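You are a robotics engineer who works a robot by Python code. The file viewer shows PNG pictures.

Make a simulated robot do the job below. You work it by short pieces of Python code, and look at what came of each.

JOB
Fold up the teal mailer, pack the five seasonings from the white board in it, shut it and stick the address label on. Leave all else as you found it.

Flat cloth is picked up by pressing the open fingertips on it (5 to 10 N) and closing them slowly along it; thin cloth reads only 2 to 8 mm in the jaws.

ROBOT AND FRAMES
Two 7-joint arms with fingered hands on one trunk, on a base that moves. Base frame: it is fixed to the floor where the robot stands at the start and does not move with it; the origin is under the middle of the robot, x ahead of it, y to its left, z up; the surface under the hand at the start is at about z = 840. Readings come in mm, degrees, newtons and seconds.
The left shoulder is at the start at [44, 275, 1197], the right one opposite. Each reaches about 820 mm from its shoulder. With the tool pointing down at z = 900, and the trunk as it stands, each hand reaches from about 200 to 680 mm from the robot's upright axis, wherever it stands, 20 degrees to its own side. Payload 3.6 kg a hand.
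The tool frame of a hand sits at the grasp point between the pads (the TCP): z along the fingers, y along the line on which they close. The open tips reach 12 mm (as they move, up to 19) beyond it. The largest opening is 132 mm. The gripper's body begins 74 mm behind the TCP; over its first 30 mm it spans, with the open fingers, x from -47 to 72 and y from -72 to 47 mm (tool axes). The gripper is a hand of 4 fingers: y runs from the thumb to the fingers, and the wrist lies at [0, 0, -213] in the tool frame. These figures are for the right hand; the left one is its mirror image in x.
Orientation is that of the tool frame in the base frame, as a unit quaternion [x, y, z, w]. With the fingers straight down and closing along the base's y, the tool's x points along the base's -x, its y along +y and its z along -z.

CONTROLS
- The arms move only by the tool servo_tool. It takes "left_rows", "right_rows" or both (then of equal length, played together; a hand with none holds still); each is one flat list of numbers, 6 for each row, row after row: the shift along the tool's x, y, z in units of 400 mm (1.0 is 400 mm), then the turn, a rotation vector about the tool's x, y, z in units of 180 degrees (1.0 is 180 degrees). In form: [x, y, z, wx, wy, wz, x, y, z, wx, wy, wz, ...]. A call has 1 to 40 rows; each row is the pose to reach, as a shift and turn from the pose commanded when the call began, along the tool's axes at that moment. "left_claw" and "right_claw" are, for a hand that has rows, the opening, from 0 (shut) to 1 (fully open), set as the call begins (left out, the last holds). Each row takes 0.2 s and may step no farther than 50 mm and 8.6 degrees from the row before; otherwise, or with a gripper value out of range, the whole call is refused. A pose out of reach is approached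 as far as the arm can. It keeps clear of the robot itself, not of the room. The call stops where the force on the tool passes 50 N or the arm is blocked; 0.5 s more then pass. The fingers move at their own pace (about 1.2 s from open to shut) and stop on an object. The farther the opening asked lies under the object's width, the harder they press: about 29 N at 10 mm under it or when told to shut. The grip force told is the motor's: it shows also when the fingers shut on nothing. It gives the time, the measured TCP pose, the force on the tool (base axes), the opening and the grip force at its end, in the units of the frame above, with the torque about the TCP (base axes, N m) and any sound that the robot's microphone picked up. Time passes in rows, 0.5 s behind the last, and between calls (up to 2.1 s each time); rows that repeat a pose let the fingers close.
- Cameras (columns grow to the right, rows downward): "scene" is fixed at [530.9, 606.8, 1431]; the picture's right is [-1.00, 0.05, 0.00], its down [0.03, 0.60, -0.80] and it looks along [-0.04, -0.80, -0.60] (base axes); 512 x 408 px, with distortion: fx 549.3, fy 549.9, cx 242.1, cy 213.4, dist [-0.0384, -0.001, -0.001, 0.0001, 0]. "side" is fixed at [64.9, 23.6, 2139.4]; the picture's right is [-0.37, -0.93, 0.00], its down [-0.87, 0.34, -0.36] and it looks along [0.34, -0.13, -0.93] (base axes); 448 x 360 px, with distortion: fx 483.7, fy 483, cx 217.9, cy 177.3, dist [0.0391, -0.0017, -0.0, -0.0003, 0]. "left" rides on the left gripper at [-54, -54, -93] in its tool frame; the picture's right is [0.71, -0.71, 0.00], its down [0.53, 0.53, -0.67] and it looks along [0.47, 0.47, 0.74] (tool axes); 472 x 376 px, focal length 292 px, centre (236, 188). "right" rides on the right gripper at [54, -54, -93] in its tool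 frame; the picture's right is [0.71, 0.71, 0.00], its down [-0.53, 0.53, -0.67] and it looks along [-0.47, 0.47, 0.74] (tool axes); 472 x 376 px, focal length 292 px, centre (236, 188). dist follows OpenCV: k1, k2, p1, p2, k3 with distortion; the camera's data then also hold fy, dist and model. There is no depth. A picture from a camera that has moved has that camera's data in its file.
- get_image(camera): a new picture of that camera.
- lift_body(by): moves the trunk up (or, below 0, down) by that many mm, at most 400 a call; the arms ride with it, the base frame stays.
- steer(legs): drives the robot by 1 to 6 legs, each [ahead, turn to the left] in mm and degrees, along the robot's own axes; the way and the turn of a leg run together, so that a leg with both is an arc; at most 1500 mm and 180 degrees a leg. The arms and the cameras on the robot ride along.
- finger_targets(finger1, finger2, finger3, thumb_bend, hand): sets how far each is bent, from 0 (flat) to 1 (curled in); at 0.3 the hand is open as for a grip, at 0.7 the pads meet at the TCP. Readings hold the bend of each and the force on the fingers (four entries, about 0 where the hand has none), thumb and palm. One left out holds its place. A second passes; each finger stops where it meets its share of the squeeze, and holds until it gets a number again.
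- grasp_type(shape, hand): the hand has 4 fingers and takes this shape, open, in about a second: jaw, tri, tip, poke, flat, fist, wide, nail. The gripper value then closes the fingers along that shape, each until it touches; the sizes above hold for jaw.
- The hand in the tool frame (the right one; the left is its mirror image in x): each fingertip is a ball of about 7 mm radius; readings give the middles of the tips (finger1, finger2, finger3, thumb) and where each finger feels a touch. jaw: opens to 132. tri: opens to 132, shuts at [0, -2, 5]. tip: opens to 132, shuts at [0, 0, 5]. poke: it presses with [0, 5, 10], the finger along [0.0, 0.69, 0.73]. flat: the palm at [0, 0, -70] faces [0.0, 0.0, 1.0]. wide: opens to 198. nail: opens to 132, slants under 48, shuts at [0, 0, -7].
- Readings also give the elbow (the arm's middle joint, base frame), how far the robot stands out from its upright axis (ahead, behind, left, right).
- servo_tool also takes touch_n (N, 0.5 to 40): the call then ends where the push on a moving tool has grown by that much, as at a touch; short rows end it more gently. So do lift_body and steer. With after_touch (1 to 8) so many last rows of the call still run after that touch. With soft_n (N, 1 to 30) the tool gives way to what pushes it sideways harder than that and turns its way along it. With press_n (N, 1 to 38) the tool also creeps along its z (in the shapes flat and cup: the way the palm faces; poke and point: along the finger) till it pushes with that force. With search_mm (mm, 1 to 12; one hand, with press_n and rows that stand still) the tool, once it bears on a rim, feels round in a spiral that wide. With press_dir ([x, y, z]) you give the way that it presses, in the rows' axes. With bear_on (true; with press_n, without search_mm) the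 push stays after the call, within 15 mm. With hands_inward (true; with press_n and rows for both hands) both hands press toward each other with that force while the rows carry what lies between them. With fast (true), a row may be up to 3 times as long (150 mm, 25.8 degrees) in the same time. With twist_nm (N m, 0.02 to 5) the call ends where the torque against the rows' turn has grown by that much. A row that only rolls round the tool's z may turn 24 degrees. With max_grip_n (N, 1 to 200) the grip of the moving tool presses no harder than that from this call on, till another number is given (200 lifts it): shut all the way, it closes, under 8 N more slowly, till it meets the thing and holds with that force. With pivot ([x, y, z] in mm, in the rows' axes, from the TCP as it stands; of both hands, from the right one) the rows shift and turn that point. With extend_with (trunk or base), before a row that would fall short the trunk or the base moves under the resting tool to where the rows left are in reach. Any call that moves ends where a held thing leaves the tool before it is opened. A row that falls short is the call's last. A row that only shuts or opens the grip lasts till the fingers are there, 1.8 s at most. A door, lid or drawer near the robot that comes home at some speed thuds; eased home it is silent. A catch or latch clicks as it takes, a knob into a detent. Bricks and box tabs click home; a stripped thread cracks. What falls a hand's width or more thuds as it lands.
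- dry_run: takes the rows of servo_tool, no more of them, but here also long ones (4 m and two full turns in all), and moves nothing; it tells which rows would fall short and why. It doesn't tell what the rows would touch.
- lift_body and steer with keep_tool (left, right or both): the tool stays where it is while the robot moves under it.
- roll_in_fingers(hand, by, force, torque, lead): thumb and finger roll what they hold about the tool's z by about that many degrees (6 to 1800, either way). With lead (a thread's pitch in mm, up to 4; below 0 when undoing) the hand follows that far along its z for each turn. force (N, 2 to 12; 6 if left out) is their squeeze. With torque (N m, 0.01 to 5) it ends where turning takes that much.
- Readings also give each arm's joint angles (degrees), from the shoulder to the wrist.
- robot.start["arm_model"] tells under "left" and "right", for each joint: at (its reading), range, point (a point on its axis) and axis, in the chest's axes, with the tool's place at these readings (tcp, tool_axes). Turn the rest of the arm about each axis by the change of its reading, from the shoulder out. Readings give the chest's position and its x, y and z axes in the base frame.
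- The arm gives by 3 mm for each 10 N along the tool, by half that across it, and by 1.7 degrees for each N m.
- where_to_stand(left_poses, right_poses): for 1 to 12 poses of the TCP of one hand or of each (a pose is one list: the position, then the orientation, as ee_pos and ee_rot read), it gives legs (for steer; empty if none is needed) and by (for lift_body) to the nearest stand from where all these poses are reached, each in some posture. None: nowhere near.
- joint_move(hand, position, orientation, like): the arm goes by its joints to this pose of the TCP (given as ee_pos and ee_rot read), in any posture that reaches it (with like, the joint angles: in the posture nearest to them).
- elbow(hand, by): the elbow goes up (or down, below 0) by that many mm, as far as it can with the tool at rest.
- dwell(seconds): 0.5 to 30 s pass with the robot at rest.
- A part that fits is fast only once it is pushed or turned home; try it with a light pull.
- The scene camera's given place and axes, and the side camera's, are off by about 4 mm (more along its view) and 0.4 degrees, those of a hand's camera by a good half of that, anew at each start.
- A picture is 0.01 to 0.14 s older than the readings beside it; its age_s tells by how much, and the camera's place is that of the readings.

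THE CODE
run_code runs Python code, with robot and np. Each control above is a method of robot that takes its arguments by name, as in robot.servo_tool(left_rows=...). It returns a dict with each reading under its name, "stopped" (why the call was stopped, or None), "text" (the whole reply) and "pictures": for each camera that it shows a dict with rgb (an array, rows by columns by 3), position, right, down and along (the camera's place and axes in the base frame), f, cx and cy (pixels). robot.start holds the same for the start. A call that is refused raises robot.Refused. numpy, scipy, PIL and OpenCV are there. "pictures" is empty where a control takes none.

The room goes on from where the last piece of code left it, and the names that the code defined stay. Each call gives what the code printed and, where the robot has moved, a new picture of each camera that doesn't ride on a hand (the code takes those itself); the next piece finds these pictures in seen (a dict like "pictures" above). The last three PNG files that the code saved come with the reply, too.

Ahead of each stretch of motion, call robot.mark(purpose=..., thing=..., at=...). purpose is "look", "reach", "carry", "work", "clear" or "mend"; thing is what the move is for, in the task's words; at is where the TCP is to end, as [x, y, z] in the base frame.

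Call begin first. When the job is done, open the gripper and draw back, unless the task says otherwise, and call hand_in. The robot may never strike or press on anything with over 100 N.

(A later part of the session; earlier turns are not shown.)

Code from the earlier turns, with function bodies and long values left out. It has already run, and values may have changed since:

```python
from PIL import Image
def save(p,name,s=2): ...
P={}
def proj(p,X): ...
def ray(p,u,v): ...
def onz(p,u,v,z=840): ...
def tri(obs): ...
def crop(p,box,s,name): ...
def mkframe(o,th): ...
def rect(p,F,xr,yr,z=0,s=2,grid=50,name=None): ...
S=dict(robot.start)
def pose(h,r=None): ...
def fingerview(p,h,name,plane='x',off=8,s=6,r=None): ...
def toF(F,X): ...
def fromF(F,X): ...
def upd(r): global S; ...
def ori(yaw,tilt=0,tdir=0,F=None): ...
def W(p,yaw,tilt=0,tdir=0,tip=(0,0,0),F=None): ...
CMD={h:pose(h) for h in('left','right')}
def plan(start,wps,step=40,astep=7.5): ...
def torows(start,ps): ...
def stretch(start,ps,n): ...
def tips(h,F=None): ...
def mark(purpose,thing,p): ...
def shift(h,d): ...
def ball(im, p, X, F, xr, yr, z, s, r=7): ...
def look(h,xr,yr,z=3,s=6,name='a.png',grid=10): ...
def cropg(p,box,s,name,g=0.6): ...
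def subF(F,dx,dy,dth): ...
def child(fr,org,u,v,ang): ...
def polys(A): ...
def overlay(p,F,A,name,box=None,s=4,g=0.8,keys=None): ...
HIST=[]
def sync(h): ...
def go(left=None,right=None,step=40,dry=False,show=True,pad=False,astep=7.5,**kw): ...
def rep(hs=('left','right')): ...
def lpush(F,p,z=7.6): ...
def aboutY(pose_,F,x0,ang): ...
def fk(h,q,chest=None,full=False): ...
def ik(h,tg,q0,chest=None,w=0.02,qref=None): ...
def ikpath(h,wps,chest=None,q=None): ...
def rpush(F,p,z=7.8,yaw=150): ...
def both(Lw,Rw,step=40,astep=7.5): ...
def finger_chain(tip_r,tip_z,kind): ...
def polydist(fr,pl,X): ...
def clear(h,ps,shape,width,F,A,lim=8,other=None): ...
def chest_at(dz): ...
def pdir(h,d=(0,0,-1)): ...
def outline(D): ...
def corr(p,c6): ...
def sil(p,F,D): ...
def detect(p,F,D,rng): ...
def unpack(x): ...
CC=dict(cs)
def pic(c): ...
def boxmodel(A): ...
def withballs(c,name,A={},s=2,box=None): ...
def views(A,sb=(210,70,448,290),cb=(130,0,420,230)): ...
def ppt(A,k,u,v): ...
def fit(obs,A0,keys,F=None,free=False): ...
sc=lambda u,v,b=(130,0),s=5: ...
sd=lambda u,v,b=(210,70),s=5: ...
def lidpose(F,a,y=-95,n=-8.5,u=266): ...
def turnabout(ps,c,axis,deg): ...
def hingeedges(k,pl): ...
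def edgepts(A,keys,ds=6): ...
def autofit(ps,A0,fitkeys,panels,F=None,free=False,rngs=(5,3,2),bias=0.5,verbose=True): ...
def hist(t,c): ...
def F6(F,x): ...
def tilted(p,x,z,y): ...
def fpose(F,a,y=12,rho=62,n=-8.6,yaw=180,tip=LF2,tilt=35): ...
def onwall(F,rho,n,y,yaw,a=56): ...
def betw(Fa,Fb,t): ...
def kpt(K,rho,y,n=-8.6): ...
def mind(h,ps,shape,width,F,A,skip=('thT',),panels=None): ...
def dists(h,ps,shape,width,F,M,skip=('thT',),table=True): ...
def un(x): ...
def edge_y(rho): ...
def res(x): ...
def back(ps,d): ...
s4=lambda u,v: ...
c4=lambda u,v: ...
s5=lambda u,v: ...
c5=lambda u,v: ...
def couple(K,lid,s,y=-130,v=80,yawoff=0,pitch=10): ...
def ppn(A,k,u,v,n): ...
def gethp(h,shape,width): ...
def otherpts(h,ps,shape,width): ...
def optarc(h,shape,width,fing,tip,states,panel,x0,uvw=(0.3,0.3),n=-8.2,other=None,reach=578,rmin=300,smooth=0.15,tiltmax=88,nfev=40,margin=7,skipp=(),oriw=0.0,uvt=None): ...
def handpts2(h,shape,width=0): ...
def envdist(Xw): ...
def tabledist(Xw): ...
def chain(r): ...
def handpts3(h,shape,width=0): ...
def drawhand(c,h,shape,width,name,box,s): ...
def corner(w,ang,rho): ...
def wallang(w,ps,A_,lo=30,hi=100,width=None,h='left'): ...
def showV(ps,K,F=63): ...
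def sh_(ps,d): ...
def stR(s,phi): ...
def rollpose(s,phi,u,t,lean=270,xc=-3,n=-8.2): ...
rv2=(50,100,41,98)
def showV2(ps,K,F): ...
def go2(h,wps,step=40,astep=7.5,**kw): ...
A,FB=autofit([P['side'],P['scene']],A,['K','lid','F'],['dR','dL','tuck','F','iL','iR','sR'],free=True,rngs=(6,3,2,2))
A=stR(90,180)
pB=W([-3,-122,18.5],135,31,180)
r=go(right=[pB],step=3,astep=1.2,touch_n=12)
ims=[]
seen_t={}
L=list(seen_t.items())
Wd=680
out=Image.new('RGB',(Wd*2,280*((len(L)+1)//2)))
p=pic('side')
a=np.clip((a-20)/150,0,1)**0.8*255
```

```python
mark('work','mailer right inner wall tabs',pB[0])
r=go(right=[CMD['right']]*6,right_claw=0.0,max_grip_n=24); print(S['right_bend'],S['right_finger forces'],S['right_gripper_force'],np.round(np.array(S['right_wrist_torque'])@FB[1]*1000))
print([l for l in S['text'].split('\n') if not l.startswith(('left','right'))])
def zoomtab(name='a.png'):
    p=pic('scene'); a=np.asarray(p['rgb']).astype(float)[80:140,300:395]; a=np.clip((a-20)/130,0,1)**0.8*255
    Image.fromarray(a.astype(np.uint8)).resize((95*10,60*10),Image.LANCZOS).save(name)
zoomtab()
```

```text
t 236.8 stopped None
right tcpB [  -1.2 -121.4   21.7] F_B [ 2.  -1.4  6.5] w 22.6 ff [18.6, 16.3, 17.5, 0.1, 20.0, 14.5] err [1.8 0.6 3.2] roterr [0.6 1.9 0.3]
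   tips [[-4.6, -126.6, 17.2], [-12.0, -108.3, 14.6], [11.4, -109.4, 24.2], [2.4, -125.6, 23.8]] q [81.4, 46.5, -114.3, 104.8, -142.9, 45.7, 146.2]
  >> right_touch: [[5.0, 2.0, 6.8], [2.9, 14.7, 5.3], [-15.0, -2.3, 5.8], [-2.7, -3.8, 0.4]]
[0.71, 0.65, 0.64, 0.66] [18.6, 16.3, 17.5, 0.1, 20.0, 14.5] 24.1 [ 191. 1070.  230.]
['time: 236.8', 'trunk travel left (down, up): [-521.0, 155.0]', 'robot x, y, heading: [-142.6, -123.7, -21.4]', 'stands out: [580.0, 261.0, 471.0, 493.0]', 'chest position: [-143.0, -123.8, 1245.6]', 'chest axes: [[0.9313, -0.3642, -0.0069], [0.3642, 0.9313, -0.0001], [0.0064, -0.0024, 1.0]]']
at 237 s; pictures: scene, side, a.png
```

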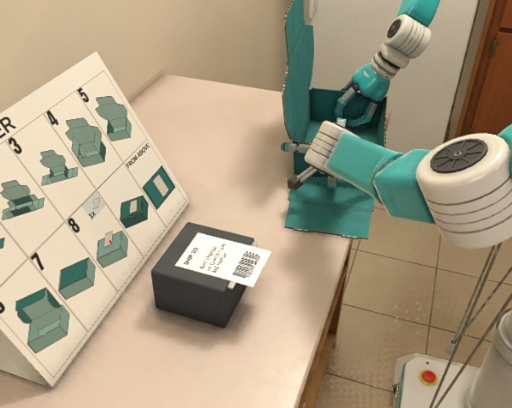

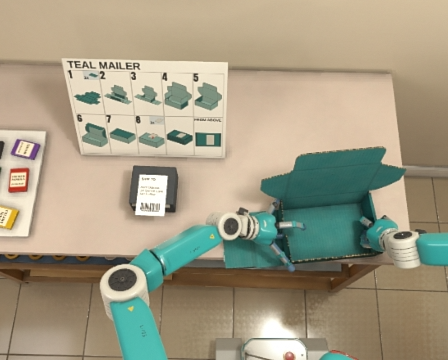

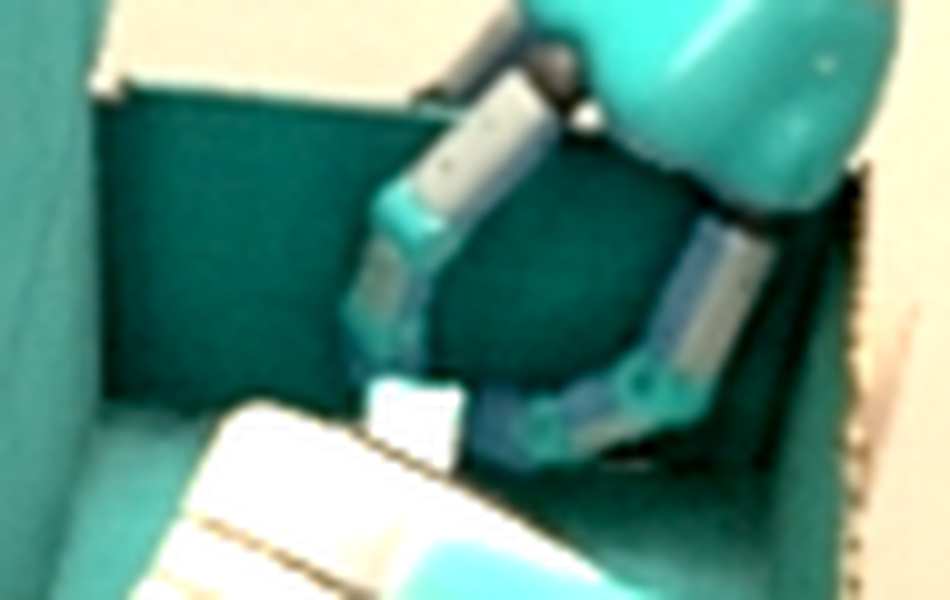

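```python
pic('right')
def enh(raw,box,s,lo=10,hi=170,g=0.8):
    a=np.asarray(raw['rgb']).astype(float)[box[1]:box[3],box[0]:box[2]]; a=np.clip((a-lo)/(hi-lo),0,1)**g*255
    return Image.fromarray(a.astype(np.uint8)).resize(((box[2]-box[0])*s,(box[3]-box[1])*s),Image.LANCZOS)
enh(P['right'],(0,160,110,280),9).save('a.png')
H={(t,c):raw for t,c,raw,ps,F in HIST if t>215}
out=Image.new('RGB',(1440,1200))
for i,t in enumerate([222.7,226.4,229.4]):
    out.paste(enh(H[(t,'right')],(0,235,90,285),8),(0,i*400)); out.paste(enh(H[(t,'right')],(382,235,472,285),8),(720,i*400))
out.save('b.png')
```

```text
at 237 s; pictures: a.png, b.png
```

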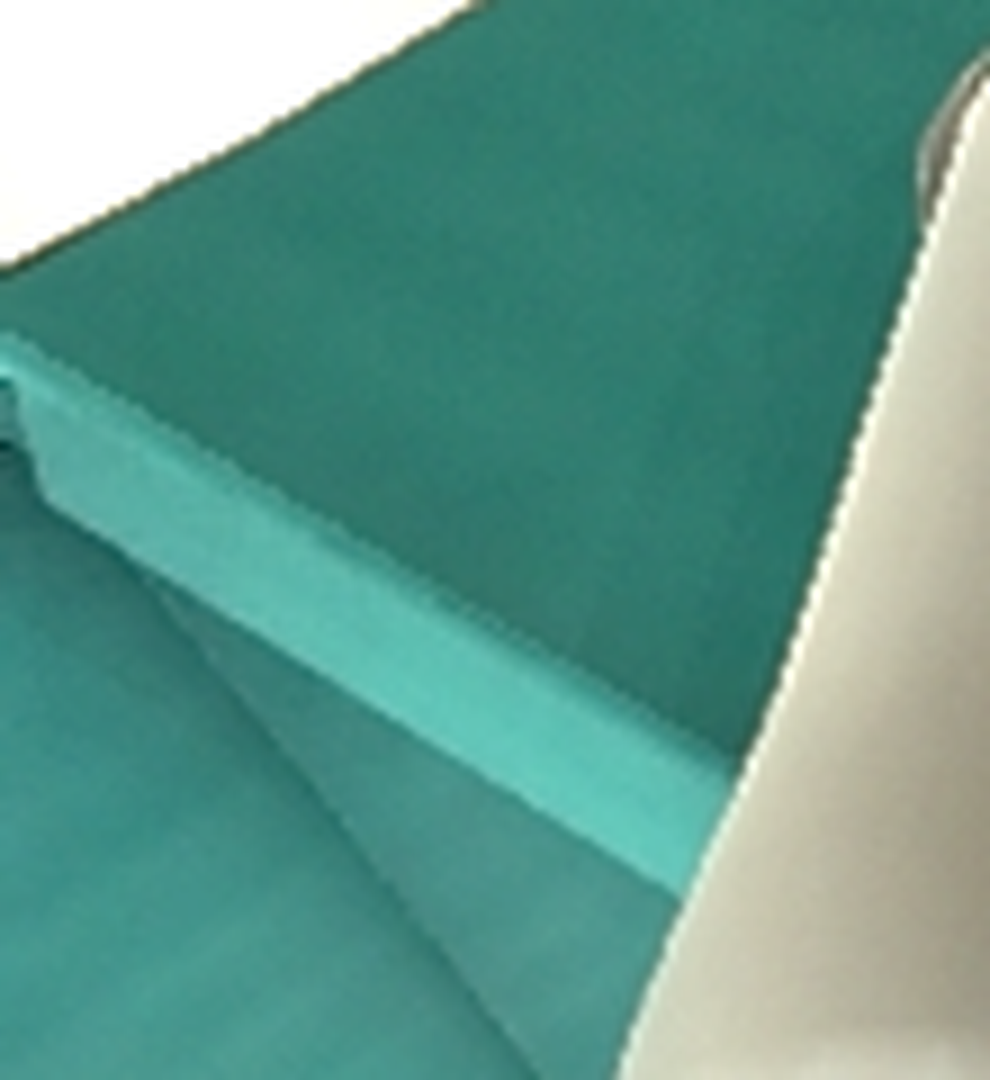

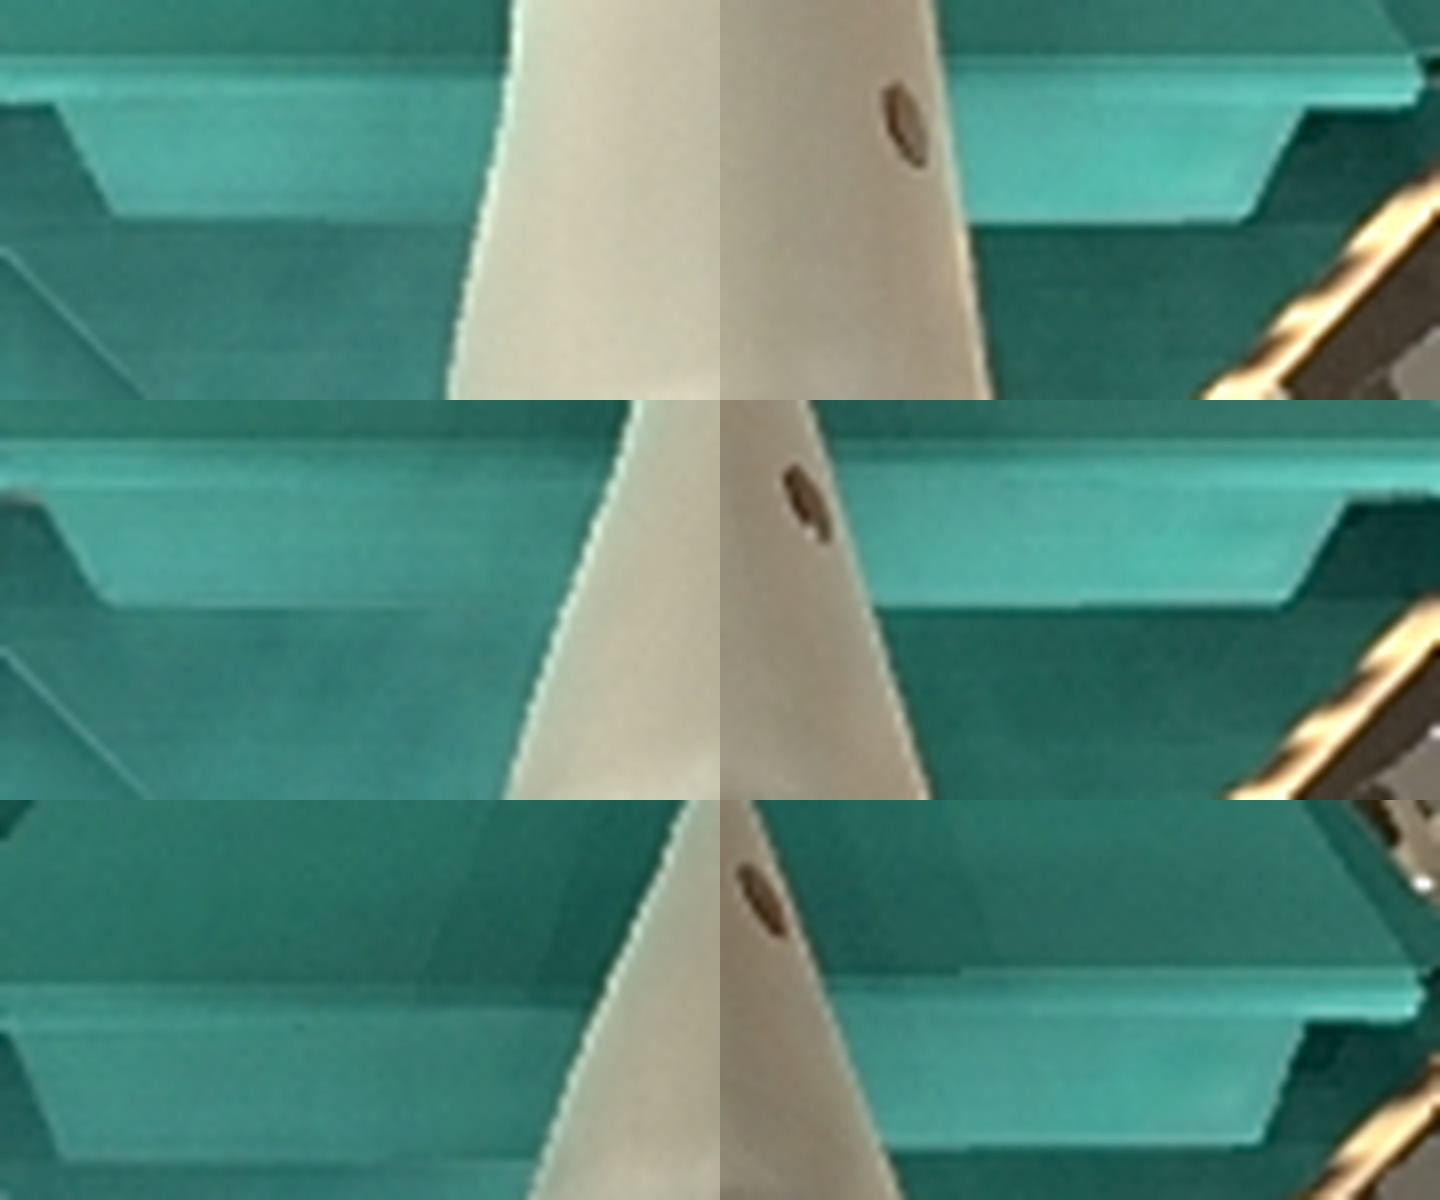

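```python
pic('left')
A2=autofit([pic('side'),pic('scene')],dict(A,K=84),['K','lid'],['lid','tuck','dL','dR'])
A['K']=A2['K'];A['lid']=A2['lid']
enh(P['left'],(0,0,472,376),2,10,200).save('a.png')
enh(P['left'],(80,10,220,140),7,10,170).save('b.png')
p=P['right']
for px in [(1.7,202.2),(5.6,215.6)]:
    d=ray(p,px); 
    try:
        o=toF(FB,p['position']); dB=np.array(d)@FB[1]
    except Exception as e: print(e,d)
    t=(72.5-o[0])/dB[0]; print(o+t*dB)
```

```text
{'K': 82.2, 'lid': 1.5} [] [84, 67] rms 0.54
Traceback (most recent call last):
  File "code150", line 8, in <module>
    d=ray(p,px);
TypeError: ray() missing 1 required positional argument: 'v'
at 237 s; pictures: a.png, b.png
```

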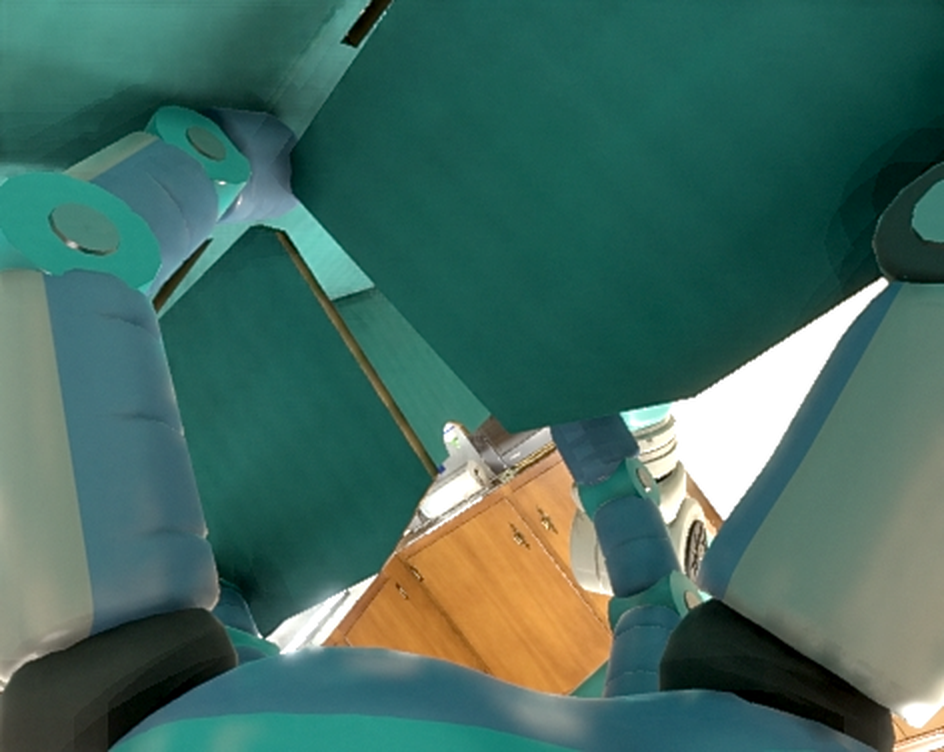

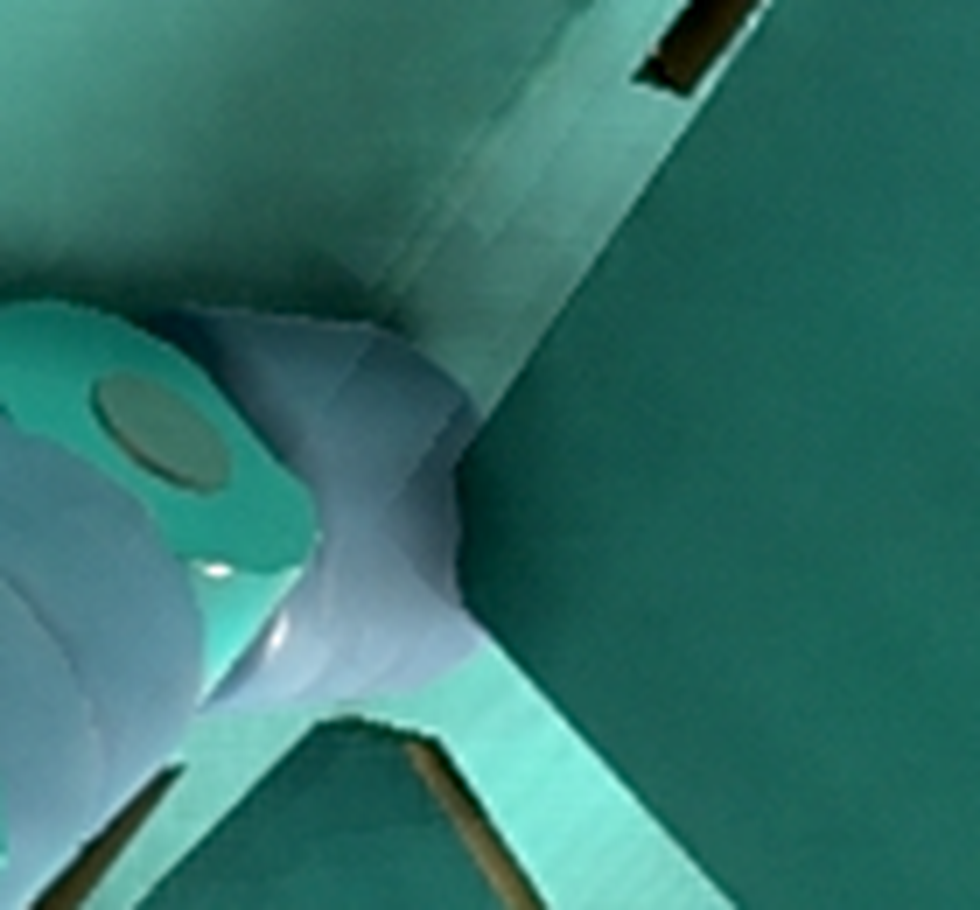

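```python
pA=W([-3,-122,20],135,24,178); pB=W([20,-122,21],135,23,168)
print(clear('right',pB,'jaw',20,FB,A,lim=8))
mark('work','mailer right inner wall tabs',pB[0])
r=go(right=[pA,pB],step=10,astep=4,max_grip_n=5); print(S['right_bend'],S['right_finger forces'],S['right_gripper_force'],np.round(np.array(S['right_wrist_torque'])@FB[1]*1000))
sync('left')
l1=shift('left',[0,4,6]); l2=shift('left',[0,30,20])
mark('clear','mailer left corners',l2[0])
go2('left',[l1,l2],step=15)
rep(['right'])
zoomtab()
pic('left'); enh(P['left'],(0,0,472,376),2,10,200).save('b.png')
A2=autofit([pic('side'),pic('scene')],dict(A),['K','lid'],['lid','tuck','dL','dR'])
```

```text
iR/f2T:-8 iR/body:-7 iR/f3T:-7 rR/body:-7 sR/body:-6 iR/f2c:-3 iR/f3c:-3
t 238.3 stopped None
right tcpB [  18.6 -121.6   22.8] F_B [-4.2 -0.7  3.9] w 22.9 ff [2.4, 0.5, 5.8, 0.0, 1.5, 3.7] err [-1.4  0.4  1.8] roterr [0.9 0.6 0.8]
   tips [[13.8, -128.2, 17.8], [6.6, -107.9, 15.0], [33.1, -107.6, 24.0], [24.7, -127.7, 25.0]] q [88.3, 40.9, -117.9, 96.1, -121.1, 43.6, 132.1]
  >> right_touch: [[5.6, 3.0, 3.0], [3.4, 15.4, 3.2], [-16.8, -3.4, 4.8], [-1.9, -5.2, 0.9]]
[0.7, 0.63, 0.63, 0.66] [2.4, 0.5, 5.8, 0.0, 1.5, 3.7] 5.2 [218. 112. 360.]
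resume: stopped in row 3 (left hand): the held thing left the tool; 
t 240.9 stopped None
left tcpB [  2.9 132.5  70. ] F_B [ 0.2  0.1 -0.5] w 95.7 ff [0.0, 0.0, 0.0, 0.0, 0.1, 0.0] err [-1.8  0.5  1.9] roterr [ 0.1 -0.2  0.1]
   tips [[3.9, 154.5, 24.6], [-95.8, 143.9, 75.8], [2.9, 107.2, 100.3], [99.9, 142.0, 77.2]] q [53.3, 43.6, -73.1, 87.9, -58.2, 29.9, 22.3]
t 240.9 stopped None
right tcpB [  22.1 -121.4   22.8] F_B [-0.1  0.3  2.4] w 23.3 ff [1.7, 0.7, 2.3, 0.1, 1.2, 2.0] err [2.1 0.6 1.8] roterr [0.9 0.9 1. ]
   tips [[17.4, -128.1, 17.8], [10.1, -107.8, 15.1], [36.7, -107.4, 23.9], [28.3, -127.5, 25.0]] q [88.4, 40.8, -117.9, 95.8, -120.4, 43.5, 131.5]
  >> right_touch: [[5.7, 2.4, 2.7], [4.2, 15.9, 1.3], [-16.9, -3.7, 5.8], [-2.1, -4.5, 0.9]]
{'K': 81.4, 'lid': -1.8} [] [56, 41] rms 0.91
at 241 s; pictures: scene, side, a.png, b.png
```

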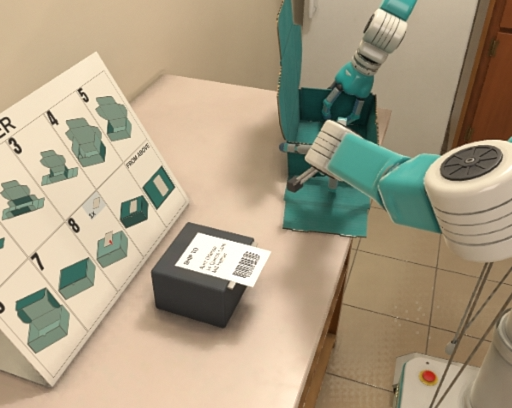

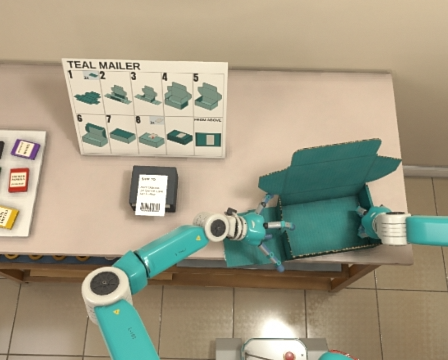

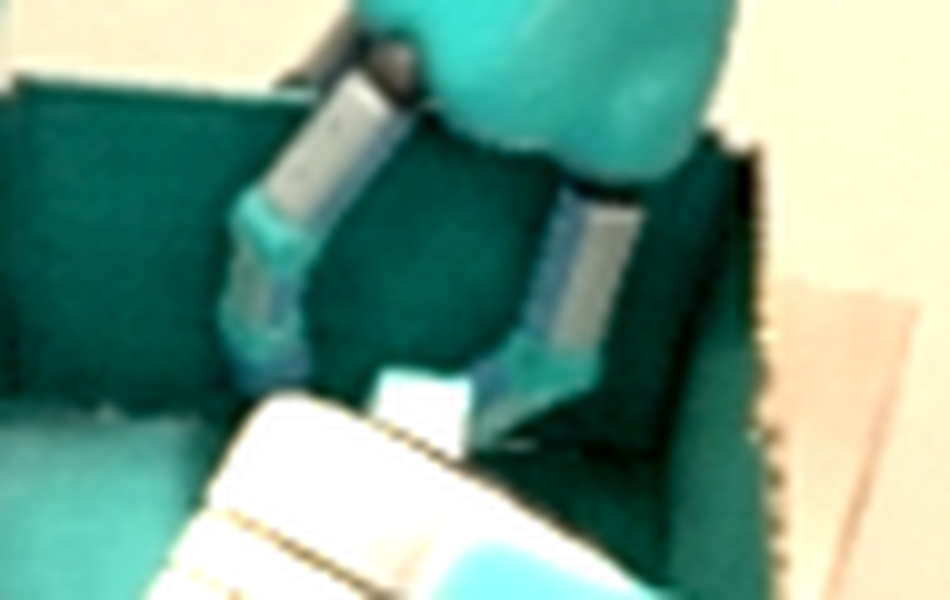

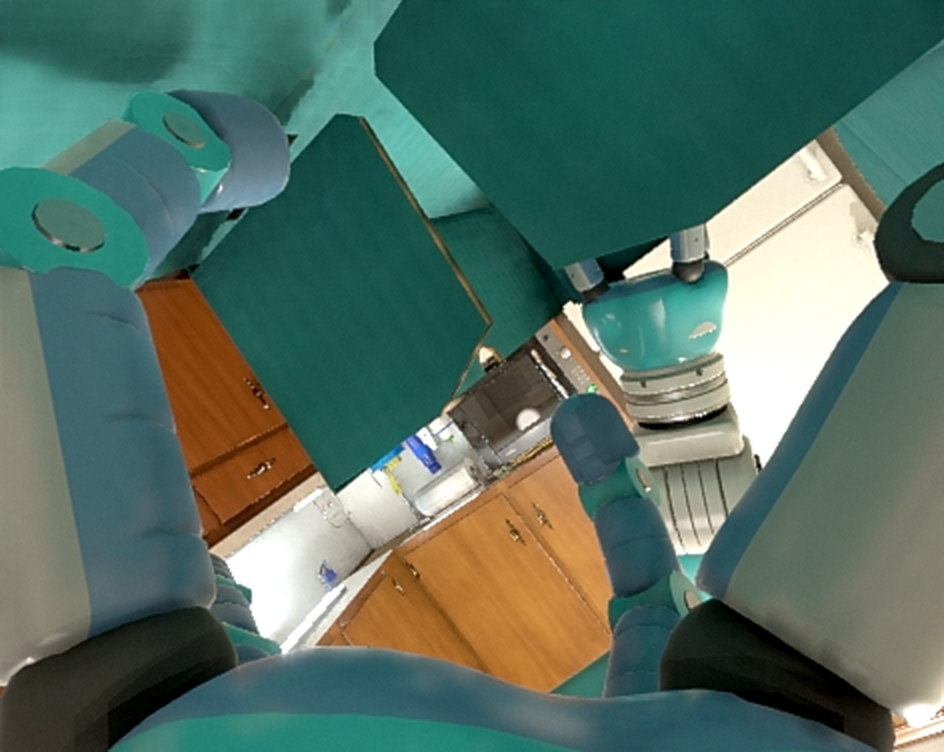

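```python
ps=[pic('side'),pic('scene')]
F1=subF(FB,12,0,4.5)
A['eKL']=88;A['eFL']=88
A2,F2=autofit(ps,dict(A),['K','lid','F'],['lid','tuck','dL','dR','sL','iL','F'],F=F1,free=True)
overlay(ps[0],F2,A2,'a.png',(210,120,448,290),5); overlay(ps[1],F2,A2,'b.png',(230,0,420,250),5)
print(betw(FB,F2) if True else '')
```

```text
{'K': 83.3, 'lid': 0.4, 'F': 84.2} [ 7.  -1.5 -1.3] [103, 142] rms 0.46
Traceback (most recent call last):
  File "code152", line 6, in <module>
    print(betw(FB,F2) if True else '')
          ~~~~^^^^^^^
TypeError: betw() missing 1 required positional argument: 't'
at 241 s; pictures: a.png, b.png
```

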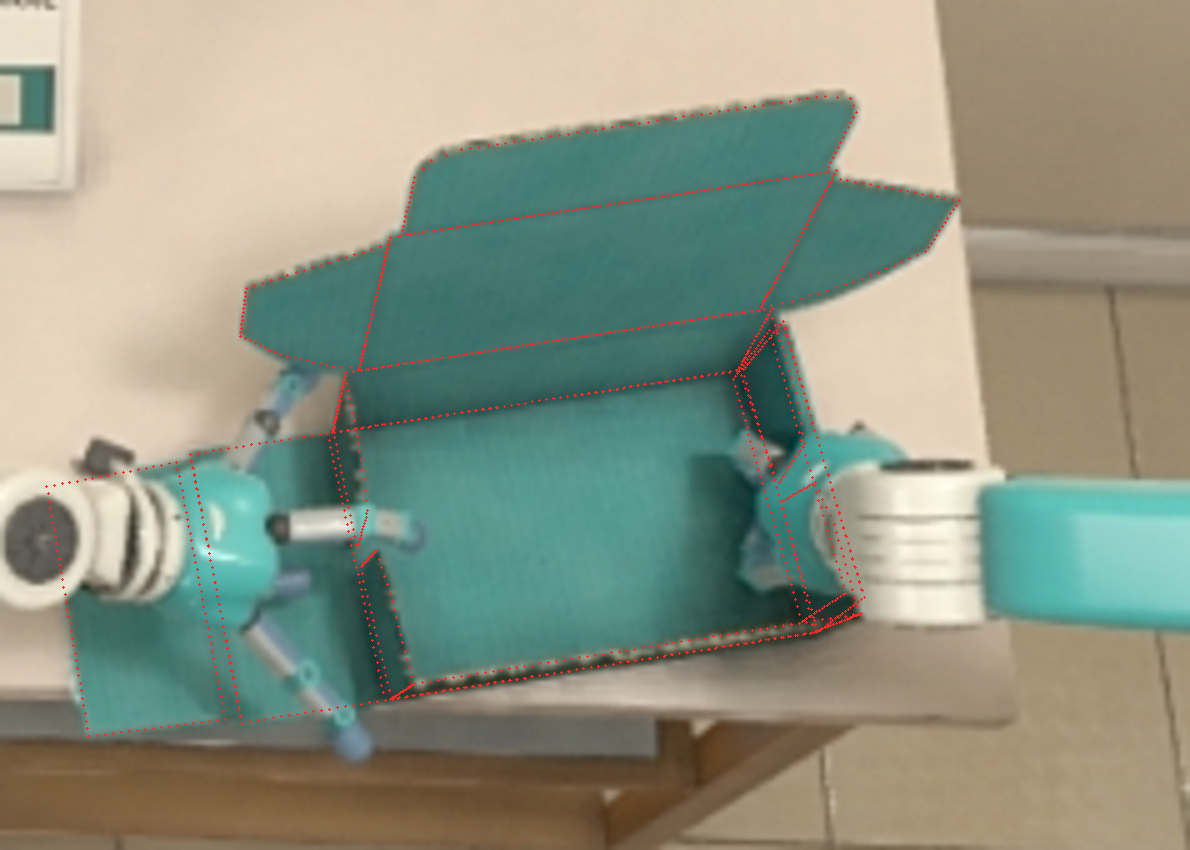

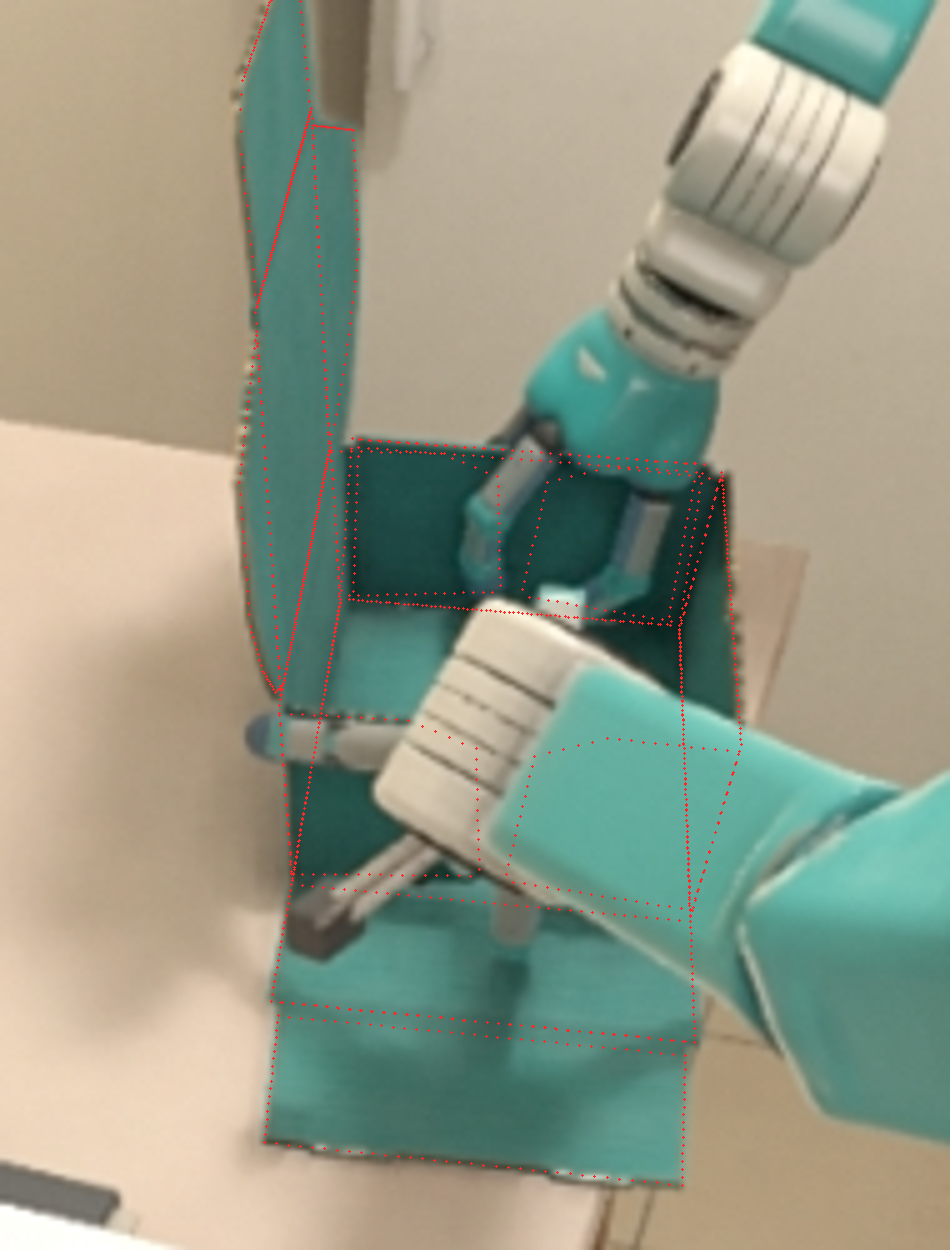

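```python
FB=F2; A=A2
print(toF(FB,CMD['right'][0]))
c=toF(FB,CMD['right'][0])
pB=W([c[0],c[1],18.5],135-3.2,29,165)
mark('work','mailer right inner wall tabs',pB[0])
r=go(right=[pB],step=1,astep=1.0,touch_n=22,max_grip_n=8); print(S['right_bend'],S['right_finger forces'],S['right_gripper_force'],np.round(np.array(S['right_wrist_torque'])@FB[1]*1000))
print([l for l in S['text'].split('\n') if not l.startswith(('left','right'))])
zoomtab()
pic('right'); enh(P['right'],(0,0,472,376),2,10,200).save('b.png')
A2=autofit([pic('side'),pic('scene')],dict(A),['K','lid','F'],['lid','tuck','dL','dR','F'])
```

```text
[  -5.8 -121.    21. ]
t 242.8 stopped None
right tcpB [  -5.1 -120.8   26.6] F_B [ 0.2 -3.3 16.8] w 21.3 ff [3.5, 3.7, 4.4, 0.1, 5.5, 19.1] err [0.7 0.2 8.1] roterr [1.2 2.3 1. ]
   tips [[-9.3, -127.2, 21.3], [-15.7, -107.2, 17.5], [8.7, -107.8, 27.8], [0.7, -126.1, 27.5]] q [87.2, 41.7, -117.0, 98.9, -129.9, 46.4, 138.5]
  >> right_touch: [[5.1, 1.8, 3.0], [3.9, 16.3, 4.8], [-16.4, -2.6, 4.5], [-2.2, -5.0, 0.8]]
[0.7, 0.64, 0.63, 0.66] [3.5, 3.7, 4.4, 0.1, 5.5, 19.1] 7.7 [ 322. 1339.  290.]
['time: 242.8', 'trunk travel left (down, up): [-515.0, 161.0]', 'robot x, y, heading: [-142.6, -123.7, -21.4]', 'stands out: [574.0, 261.0, 504.0, 461.0]', 'chest position: [-143.1, -124.4, 1237.9]', 'chest axes: [[0.9313, -0.3642, -0.0076], [0.3642, 0.9313, 0.0], [0.0071, -0.0027, 1.0]]']
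{'K': 86.8, 'lid': -1.4, 'F': 82.3} [] [81, 88] rms 0.76
at 243 s; pictures: scene, side, a.png, b.png
```

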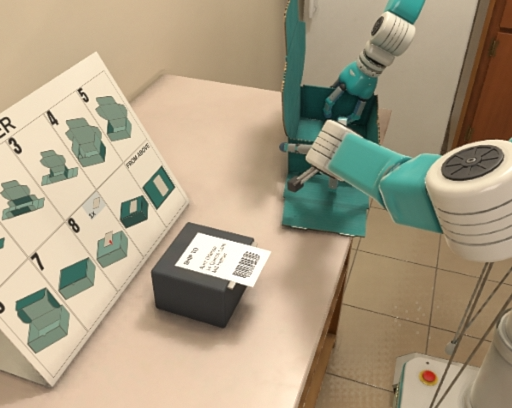

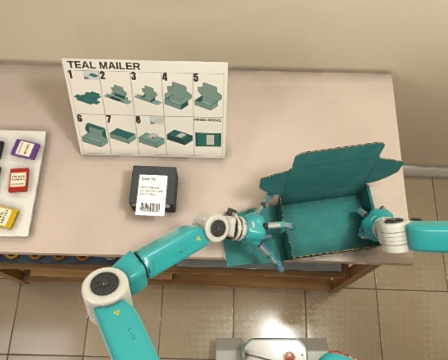

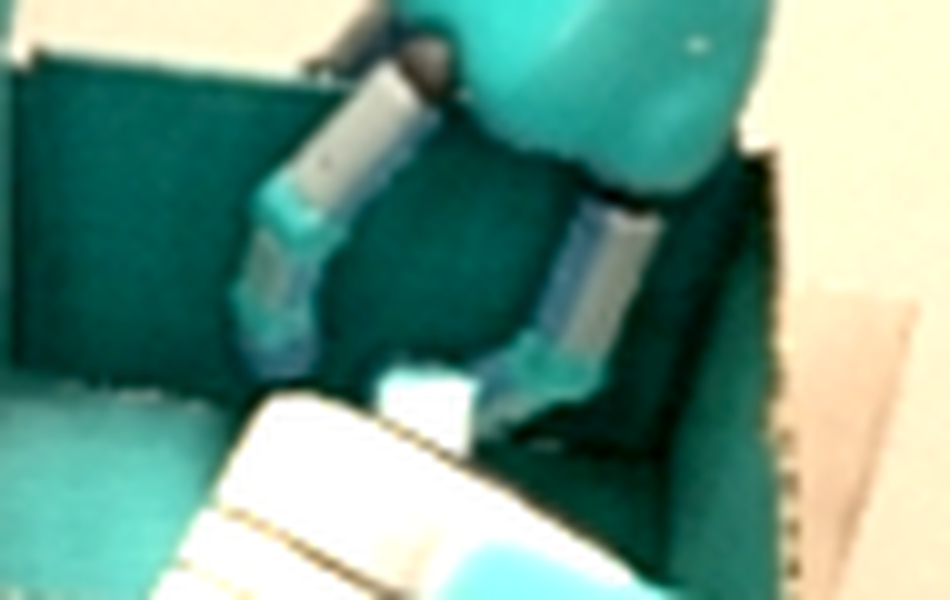

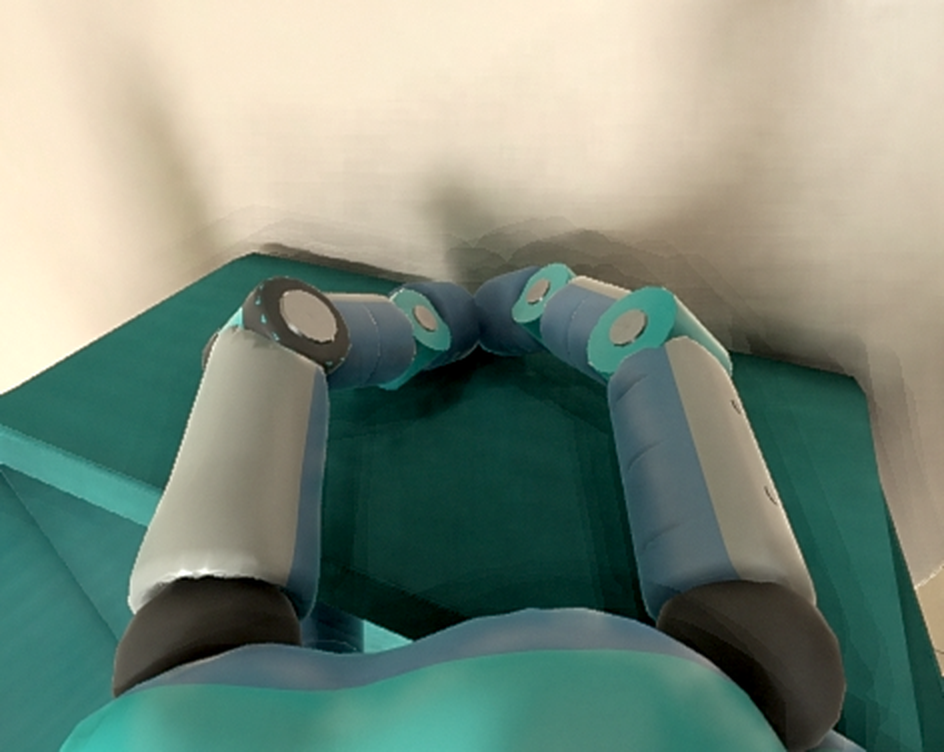

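```python
HH={(t,c):(raw,ps,F) for t,c,raw,ps,F in HIST}
def hp(t,c): return corr(HH[(t,c)][0],CC[c]),HH[(t,c)][2]
def onplane(p,F,px,ax,val):
    o=toF(F,p['position']); d=np.array(ray(p,*px)); d=d[-1] if d.ndim==2 else d; d=d@F[1]; return o+(val-o[ax])/d[ax]*d
p,F=hp(236.8,'right')
for px in [(1.7,202.2),(5.6,215.6)]: print(onplane(p,F,px,0,73))
p,F=hp(229.4,'right')
for px in [(1.8,235+29.3),(7.8,235+45.2)]: print(onplane(p,F,px,0,73))
for px in [(382+73.3,235+27.7),(382+68.3,235+42.7)]: print(onplane(p,F,px,0,-73))
out=Image.new('RGB',(1440,1000))
out.paste(enh(HH[(215.2,'right')][0],(145,265,325,305),8,10,220),(0,0))
out.paste(enh(HH[(217.9,'right')][0],(145,250,325,290),8,10,220),(0,330))
out.paste(enh(HH[(220.8,'right')][0],(145,245,325,285),8,10,220),(0,660))
out.save('a.png')
print(sorted(set((t,c) for t,c in HH if c in('left','right'))))
```

```text
[  73.  -118.5   79.4]
[  73.  -112.1   81.2]
[  73.  -120.2   83.5]
[  73.  -114.2   85.6]
[ -73.  -117.6   82. ]
[ -73.  -111.9   84.1]
[(32.7, 'right'), (37.1, 'left'), (37.1, 'right'), (42.3, 'right'), (46.9, 'left'), (46.9, 'right'), (50.4, 'right'), (72.9, 'left'), (98.0, 'left'), (107.5, 'right'), (114.8, 'right'), (118.6, 'right'), (122.5, 'right'), (126.0, 'right'), (129.0, 'right'), (133.8, 'right'), (137.5, 'right'), (144.5, 'right'), (149.0, 'right'), (150.3, 'right'), (154.0, 'right'), (157.9, 'right'), (165.8, 'left'), (171.1, 'left'), (175.2, 'left'), (181.4, 'left'), (185.5, 'left'), (189.8, 'left'), (191.9, 'left'), (192.9, 'left'), (193.8, 'left'), (193.8, 'right'), (197.9, 'right'), (203.3, 'left'), (205.0, 'left'), (206.3, 'left'), (207.7, 'right'), (211.5, 'right'), (215.2, 'right'), (217.9, 'right'), (220.8, 'right'), (222.7, 'right'), (224.0, 'right'), (225.3, 'left'), (226.4, 'right'), (229.4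, 'right'), (231.5, 'right'), (233.2, 'right'), (235.1, 'right'), (236.8, 'left'), (236.8, 'right'), (240.9, 'left'), (242.8, 'right')]
at 243 s; pictures: a.png
```

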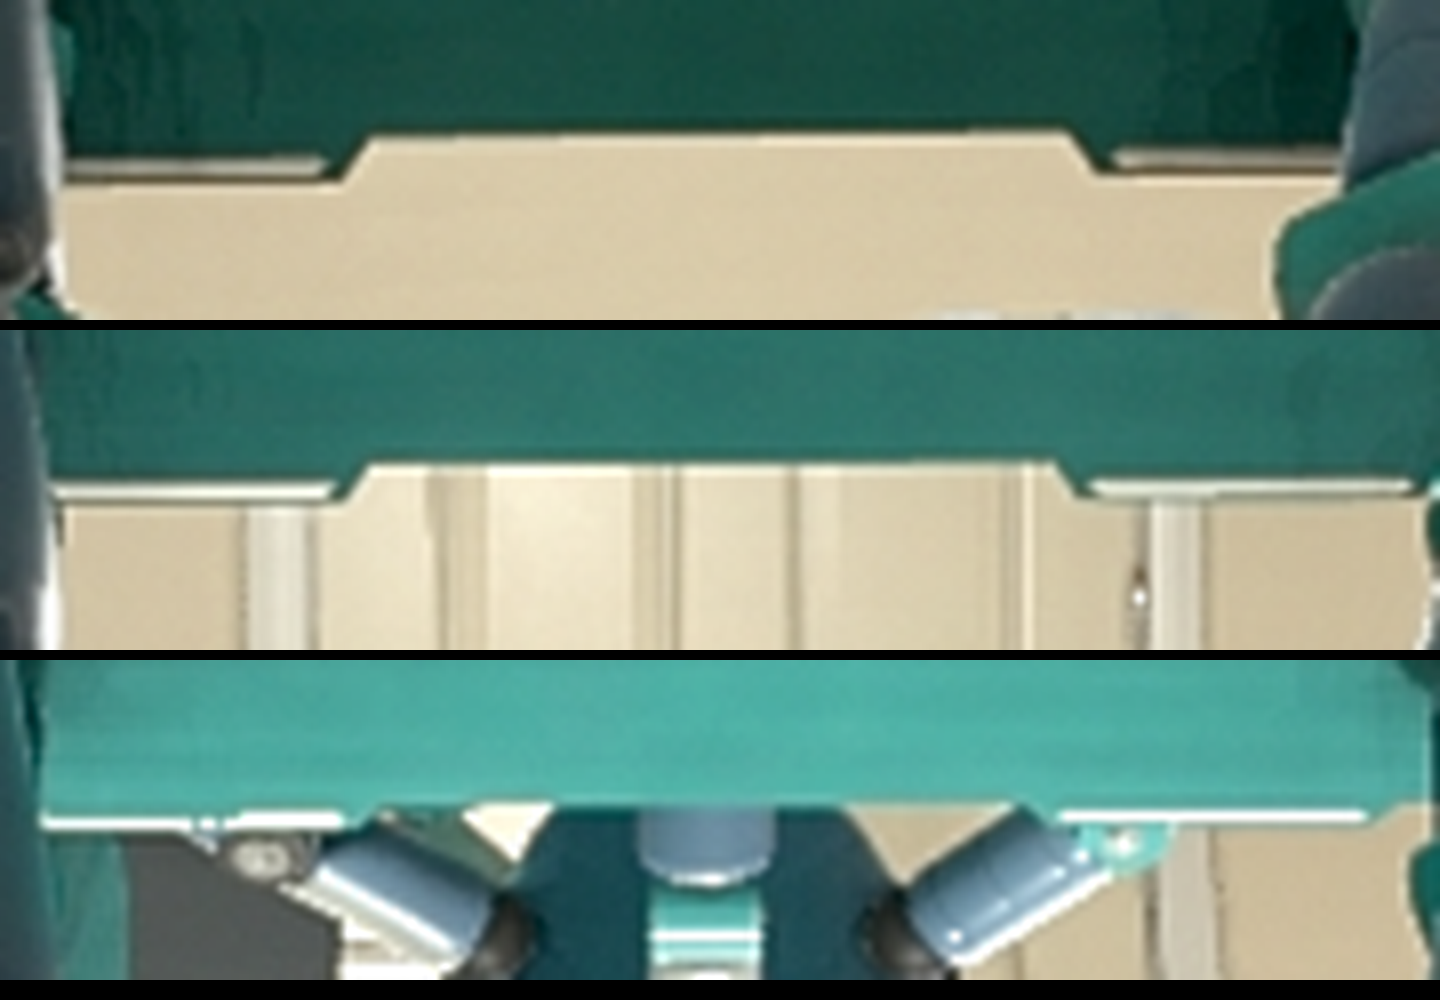

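```python
print('shoulders',toF(FB,np.array(S['chest position'])+np.array(S['chest axes']).T@np.array([44,275,26])))
A.update(sR=90,rR=74,iR=107,eFR=90,eKR=90)
pR=W([0,-121,23],135,4,0)
for tdir in (120,135,150,165,180):
  for tilt in (35,45,55):
    pl=W([-54,-114.5,89],tdir,tilt,tdir,tip=(0,0,5))
    print(tdir,tilt,clear('left',pl,'poke',0,FB,A,lim=25,other=(pR,'jaw',20)))
```

```text
shoulders [-393.3  424.8  423.6]
120 35 hand/cam:-6 iR/thT:-3 rR/thT:-3 hand/f1b:0 sR/thT:2 hand/f1c:3 eFR/thT:4
120 45 F/f2b:-4 iR/thT:-3 rR/thT:-3 F/f2a:-1 sR/thT:1 eFR/thT:3 hand/f1b:3
120 55 F/f2b:-8 F/f2a:-3 iR/thT:-3 rR/thT:-3 sR/thT:1 F/f2c:2 eFR/thT:3
135 35 iR/thT:-3 rR/thT:-3 sR/thT:2 eFR/thT:3 F/f2b:4 hand/cam:5 F/f2c:8
135 45 F/f2b:-4 iR/thT:-3 rR/thT:-3 F/f2c:1 sR/thT:1 eFR/thT:3 iR/thc:7
135 55 F/f2b:-9 F/f2c:-6 iR/thT:-3 rR/thT:-3 sR/thT:1 F/f2T:3 eFR/thT:3
150 35 iR/thT:-3 rR/thT:-3 sR/thT:1 eFR/thT:3 F/f2b:6 hand/thb:8 iR/thc:8
150 45 iR/thT:-3 rR/thT:-3 F/f2b:0 sR/thT:1 F/f2c:2 eFR/thT:3 iR/thc:7
150 55 F/f2c:-3 iR/thT:-3 rR/thT:-3 F/f2b:-2 sR/thT:1 F/f2T:2 eFR/thT:3
165 35 iR/thT:-3 rR/thT:-3 sR/thT:1 eFR/thT:3 iR/thc:8 rR/thc:8 F/f2b:9
165 45 iR/thT:-3 rR/thT:-3 sR/thT:1 eFR/thT:3 F/f2b:4 F/f2c:5 iR/thc:8
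165 55 iR/thT:-3 rR/thT:-3 F/f2c:1 sR/thT:1 F/f2b:2 F/f2T:3 eFR/thT:3
180 35 rR/thT:-3 iR/thT:-2 sR/thT:1 eFR/thT:3 iR/thc:8 rR/thc:8 hand/thb:9
180 45 iR/thT:-3 rR/thT:-3 sR/thT:1 eFR/thT:3 F/f2b:6 F/f2c:6 eFR/f2b:7
180 55 iR/thT:-3 rR/thT:-3 sR/thT:1 F/f2c:2 F/f2b:3 eFR/f2c:3 eFR/thT:3
at 243 s; pictures: none, as the robot has not moved
```

```python
pR=W([-2,-121,22],135,3,0)
for yaw,tilt,tdir in [(165,37,165),(165,36,150),(160,35,150),(170,38,155),(175,38,155)]:
    pl=W([-54,-114.5,90],yaw,tilt,tdir,tip=(0,0,5))
    print(yaw,tilt,tdir,round(np.linalg.norm(toF(FB,pl[0]-213*pl[1][:,2])-[-393,425,424])),clear('left',pl,'poke',0,FB,A,lim=25,other=(pR,'jaw',20)))
l1=W([-25,135,135],175,52,105)
print(clear('left',l1,'poke',0,FB,A,lim=25),'|',clear('left',l1,'cust',rv2,FB,A,lim=25))
mark('reach','mailer right rolled top',l1[0])
r=go(left=[shift('left',[0,5,25]),l1],right=[W([-5,-121,21],133,20,170),pR],step=25,astep=5,max_grip_n=7)
r=upd(robot.grasp_type(shape='poke',hand='left')); print(S['left_fingertips'])
rep()
views(A,(210,120,448,290),(230,0,420,250))
```

```text
165 37 165 571 iR/thT:-2 rR/thT:-2 sR/thT:2 eFR/thT:4 hand/thb:6 hand/thc:6 hand/thT:8
165 36 150 550 iR/thT:-2 rR/thT:-2 sR/thT:2 eFR/thT:4 hand/thb:5 hand/thc:5 hand/thT:8
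160 35 150 552 iR/thT:-2 rR/thT:-2 sR/thT:2 eFR/thT:4 hand/thb:5 hand/thc:5 hand/thT:8
170 38 155 554 iR/thT:-2 rR/thT:-2 sR/thT:2 eFR/thT:4 hand/thc:5 hand/thb:6 hand/thT:8
175 38 155 554 iR/thT:-2 rR/thT:-2 sR/thT:2 eFR/thT:4 hand/thb:5 hand/thc:5 hand/thT:8
 | dL/thT:20
t 245.6 stopped None
left tcpB [-25.1 136.6 135.6] F_B [-0.2  0.4  0.1] w 96.0 ff [0.1, 0.1, 0.0, 0.0, 0.0, 0.0] err [-0.1  1.6  0.6] roterr [ 0.2 -0.   0.2]
   tips [[-14.6, 165.3, 95.5], [-125.3, 143.2, 117.0], [-30.3, 107.0, 161.2], [65.7, 150.2, 169.2]] q [63.6, 52.3, -79.5, 113.2, -124.8, 26.4, 91.1]
right tcpB [  -0.2 -120.5   25.6] F_B [0.4 1.2 0. ] w 21.5 ff [3.5, 3.8, 3.1, 0.0, 5.5, 0.0] err [1.8 0.5 3.6] roterr [0.8 0.3 0.9]
   tips [[-6.2, -126.8, 22.3], [-14.3, -107.1, 24.4], [12.1, -106.6, 21.5], [4.8, -125.0, 24.7]] q [84.5, 35.3, -109.4, 69.8, -72.1, 57.3, 79.6]
  >> right_touch: [[4.0, 1.0, 2.4], [2.2, 16.3, 1.6], [-15.4, -3.5, 4.4], [-2.1, -4.2, 0.1]]
[[-15.7, -0.2, -24.1], [0.1, 17.9, -23.6], [17.9, 0.0, -26.3], [0.8, 3.9, 4.6]]
t 247.2 stopped None
left tcpB [-25.1 136.6 135.8] F_B [0.4 0.9 0.1] w 0.0 ff [0.0, 0.0, 0.0, 0.0, 0.0, 0.0] err [-0.1  1.6  0.8] roterr [ 0.2 -0.   0.2]
   tips [[-27.0, 165.1, 139.2], [-47.2, 153.6, 145.6], [-33.7, 144.8, 165.3], [-28.0, 132.4, 132.5]] q [63.6, 52.3, -79.5, 113.2, -124.8, 26.4, 91.1]
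right tcpB [  -0.3 -120.5   25.3] F_B [-0.6 -1.   0.5] w 21.4 ff [3.7, 3.6, 3.1, 0.1, 5.6, 0.0] err [1.7 0.5 3.3] roterr [0.8 0.4 0.8]
   tips [[-6.3, -126.7, 22.0], [-14.4, -107.0, 24.1], [12.0, -106.6, 21.1], [5.3, -125.3, 23.2]] q [84.5, 35.3, -109.4, 69.8, -72.1, 57.3, 79.6]
  >> right_touch: [[4.0, 0.8, 3.7], [3.1, 15.4, 2.4], [-15.5, -3.2, 3.8], [-2.3, -4.5, 1.0]]
at 247 s; pictures: scene, side, a.png, b.png
```

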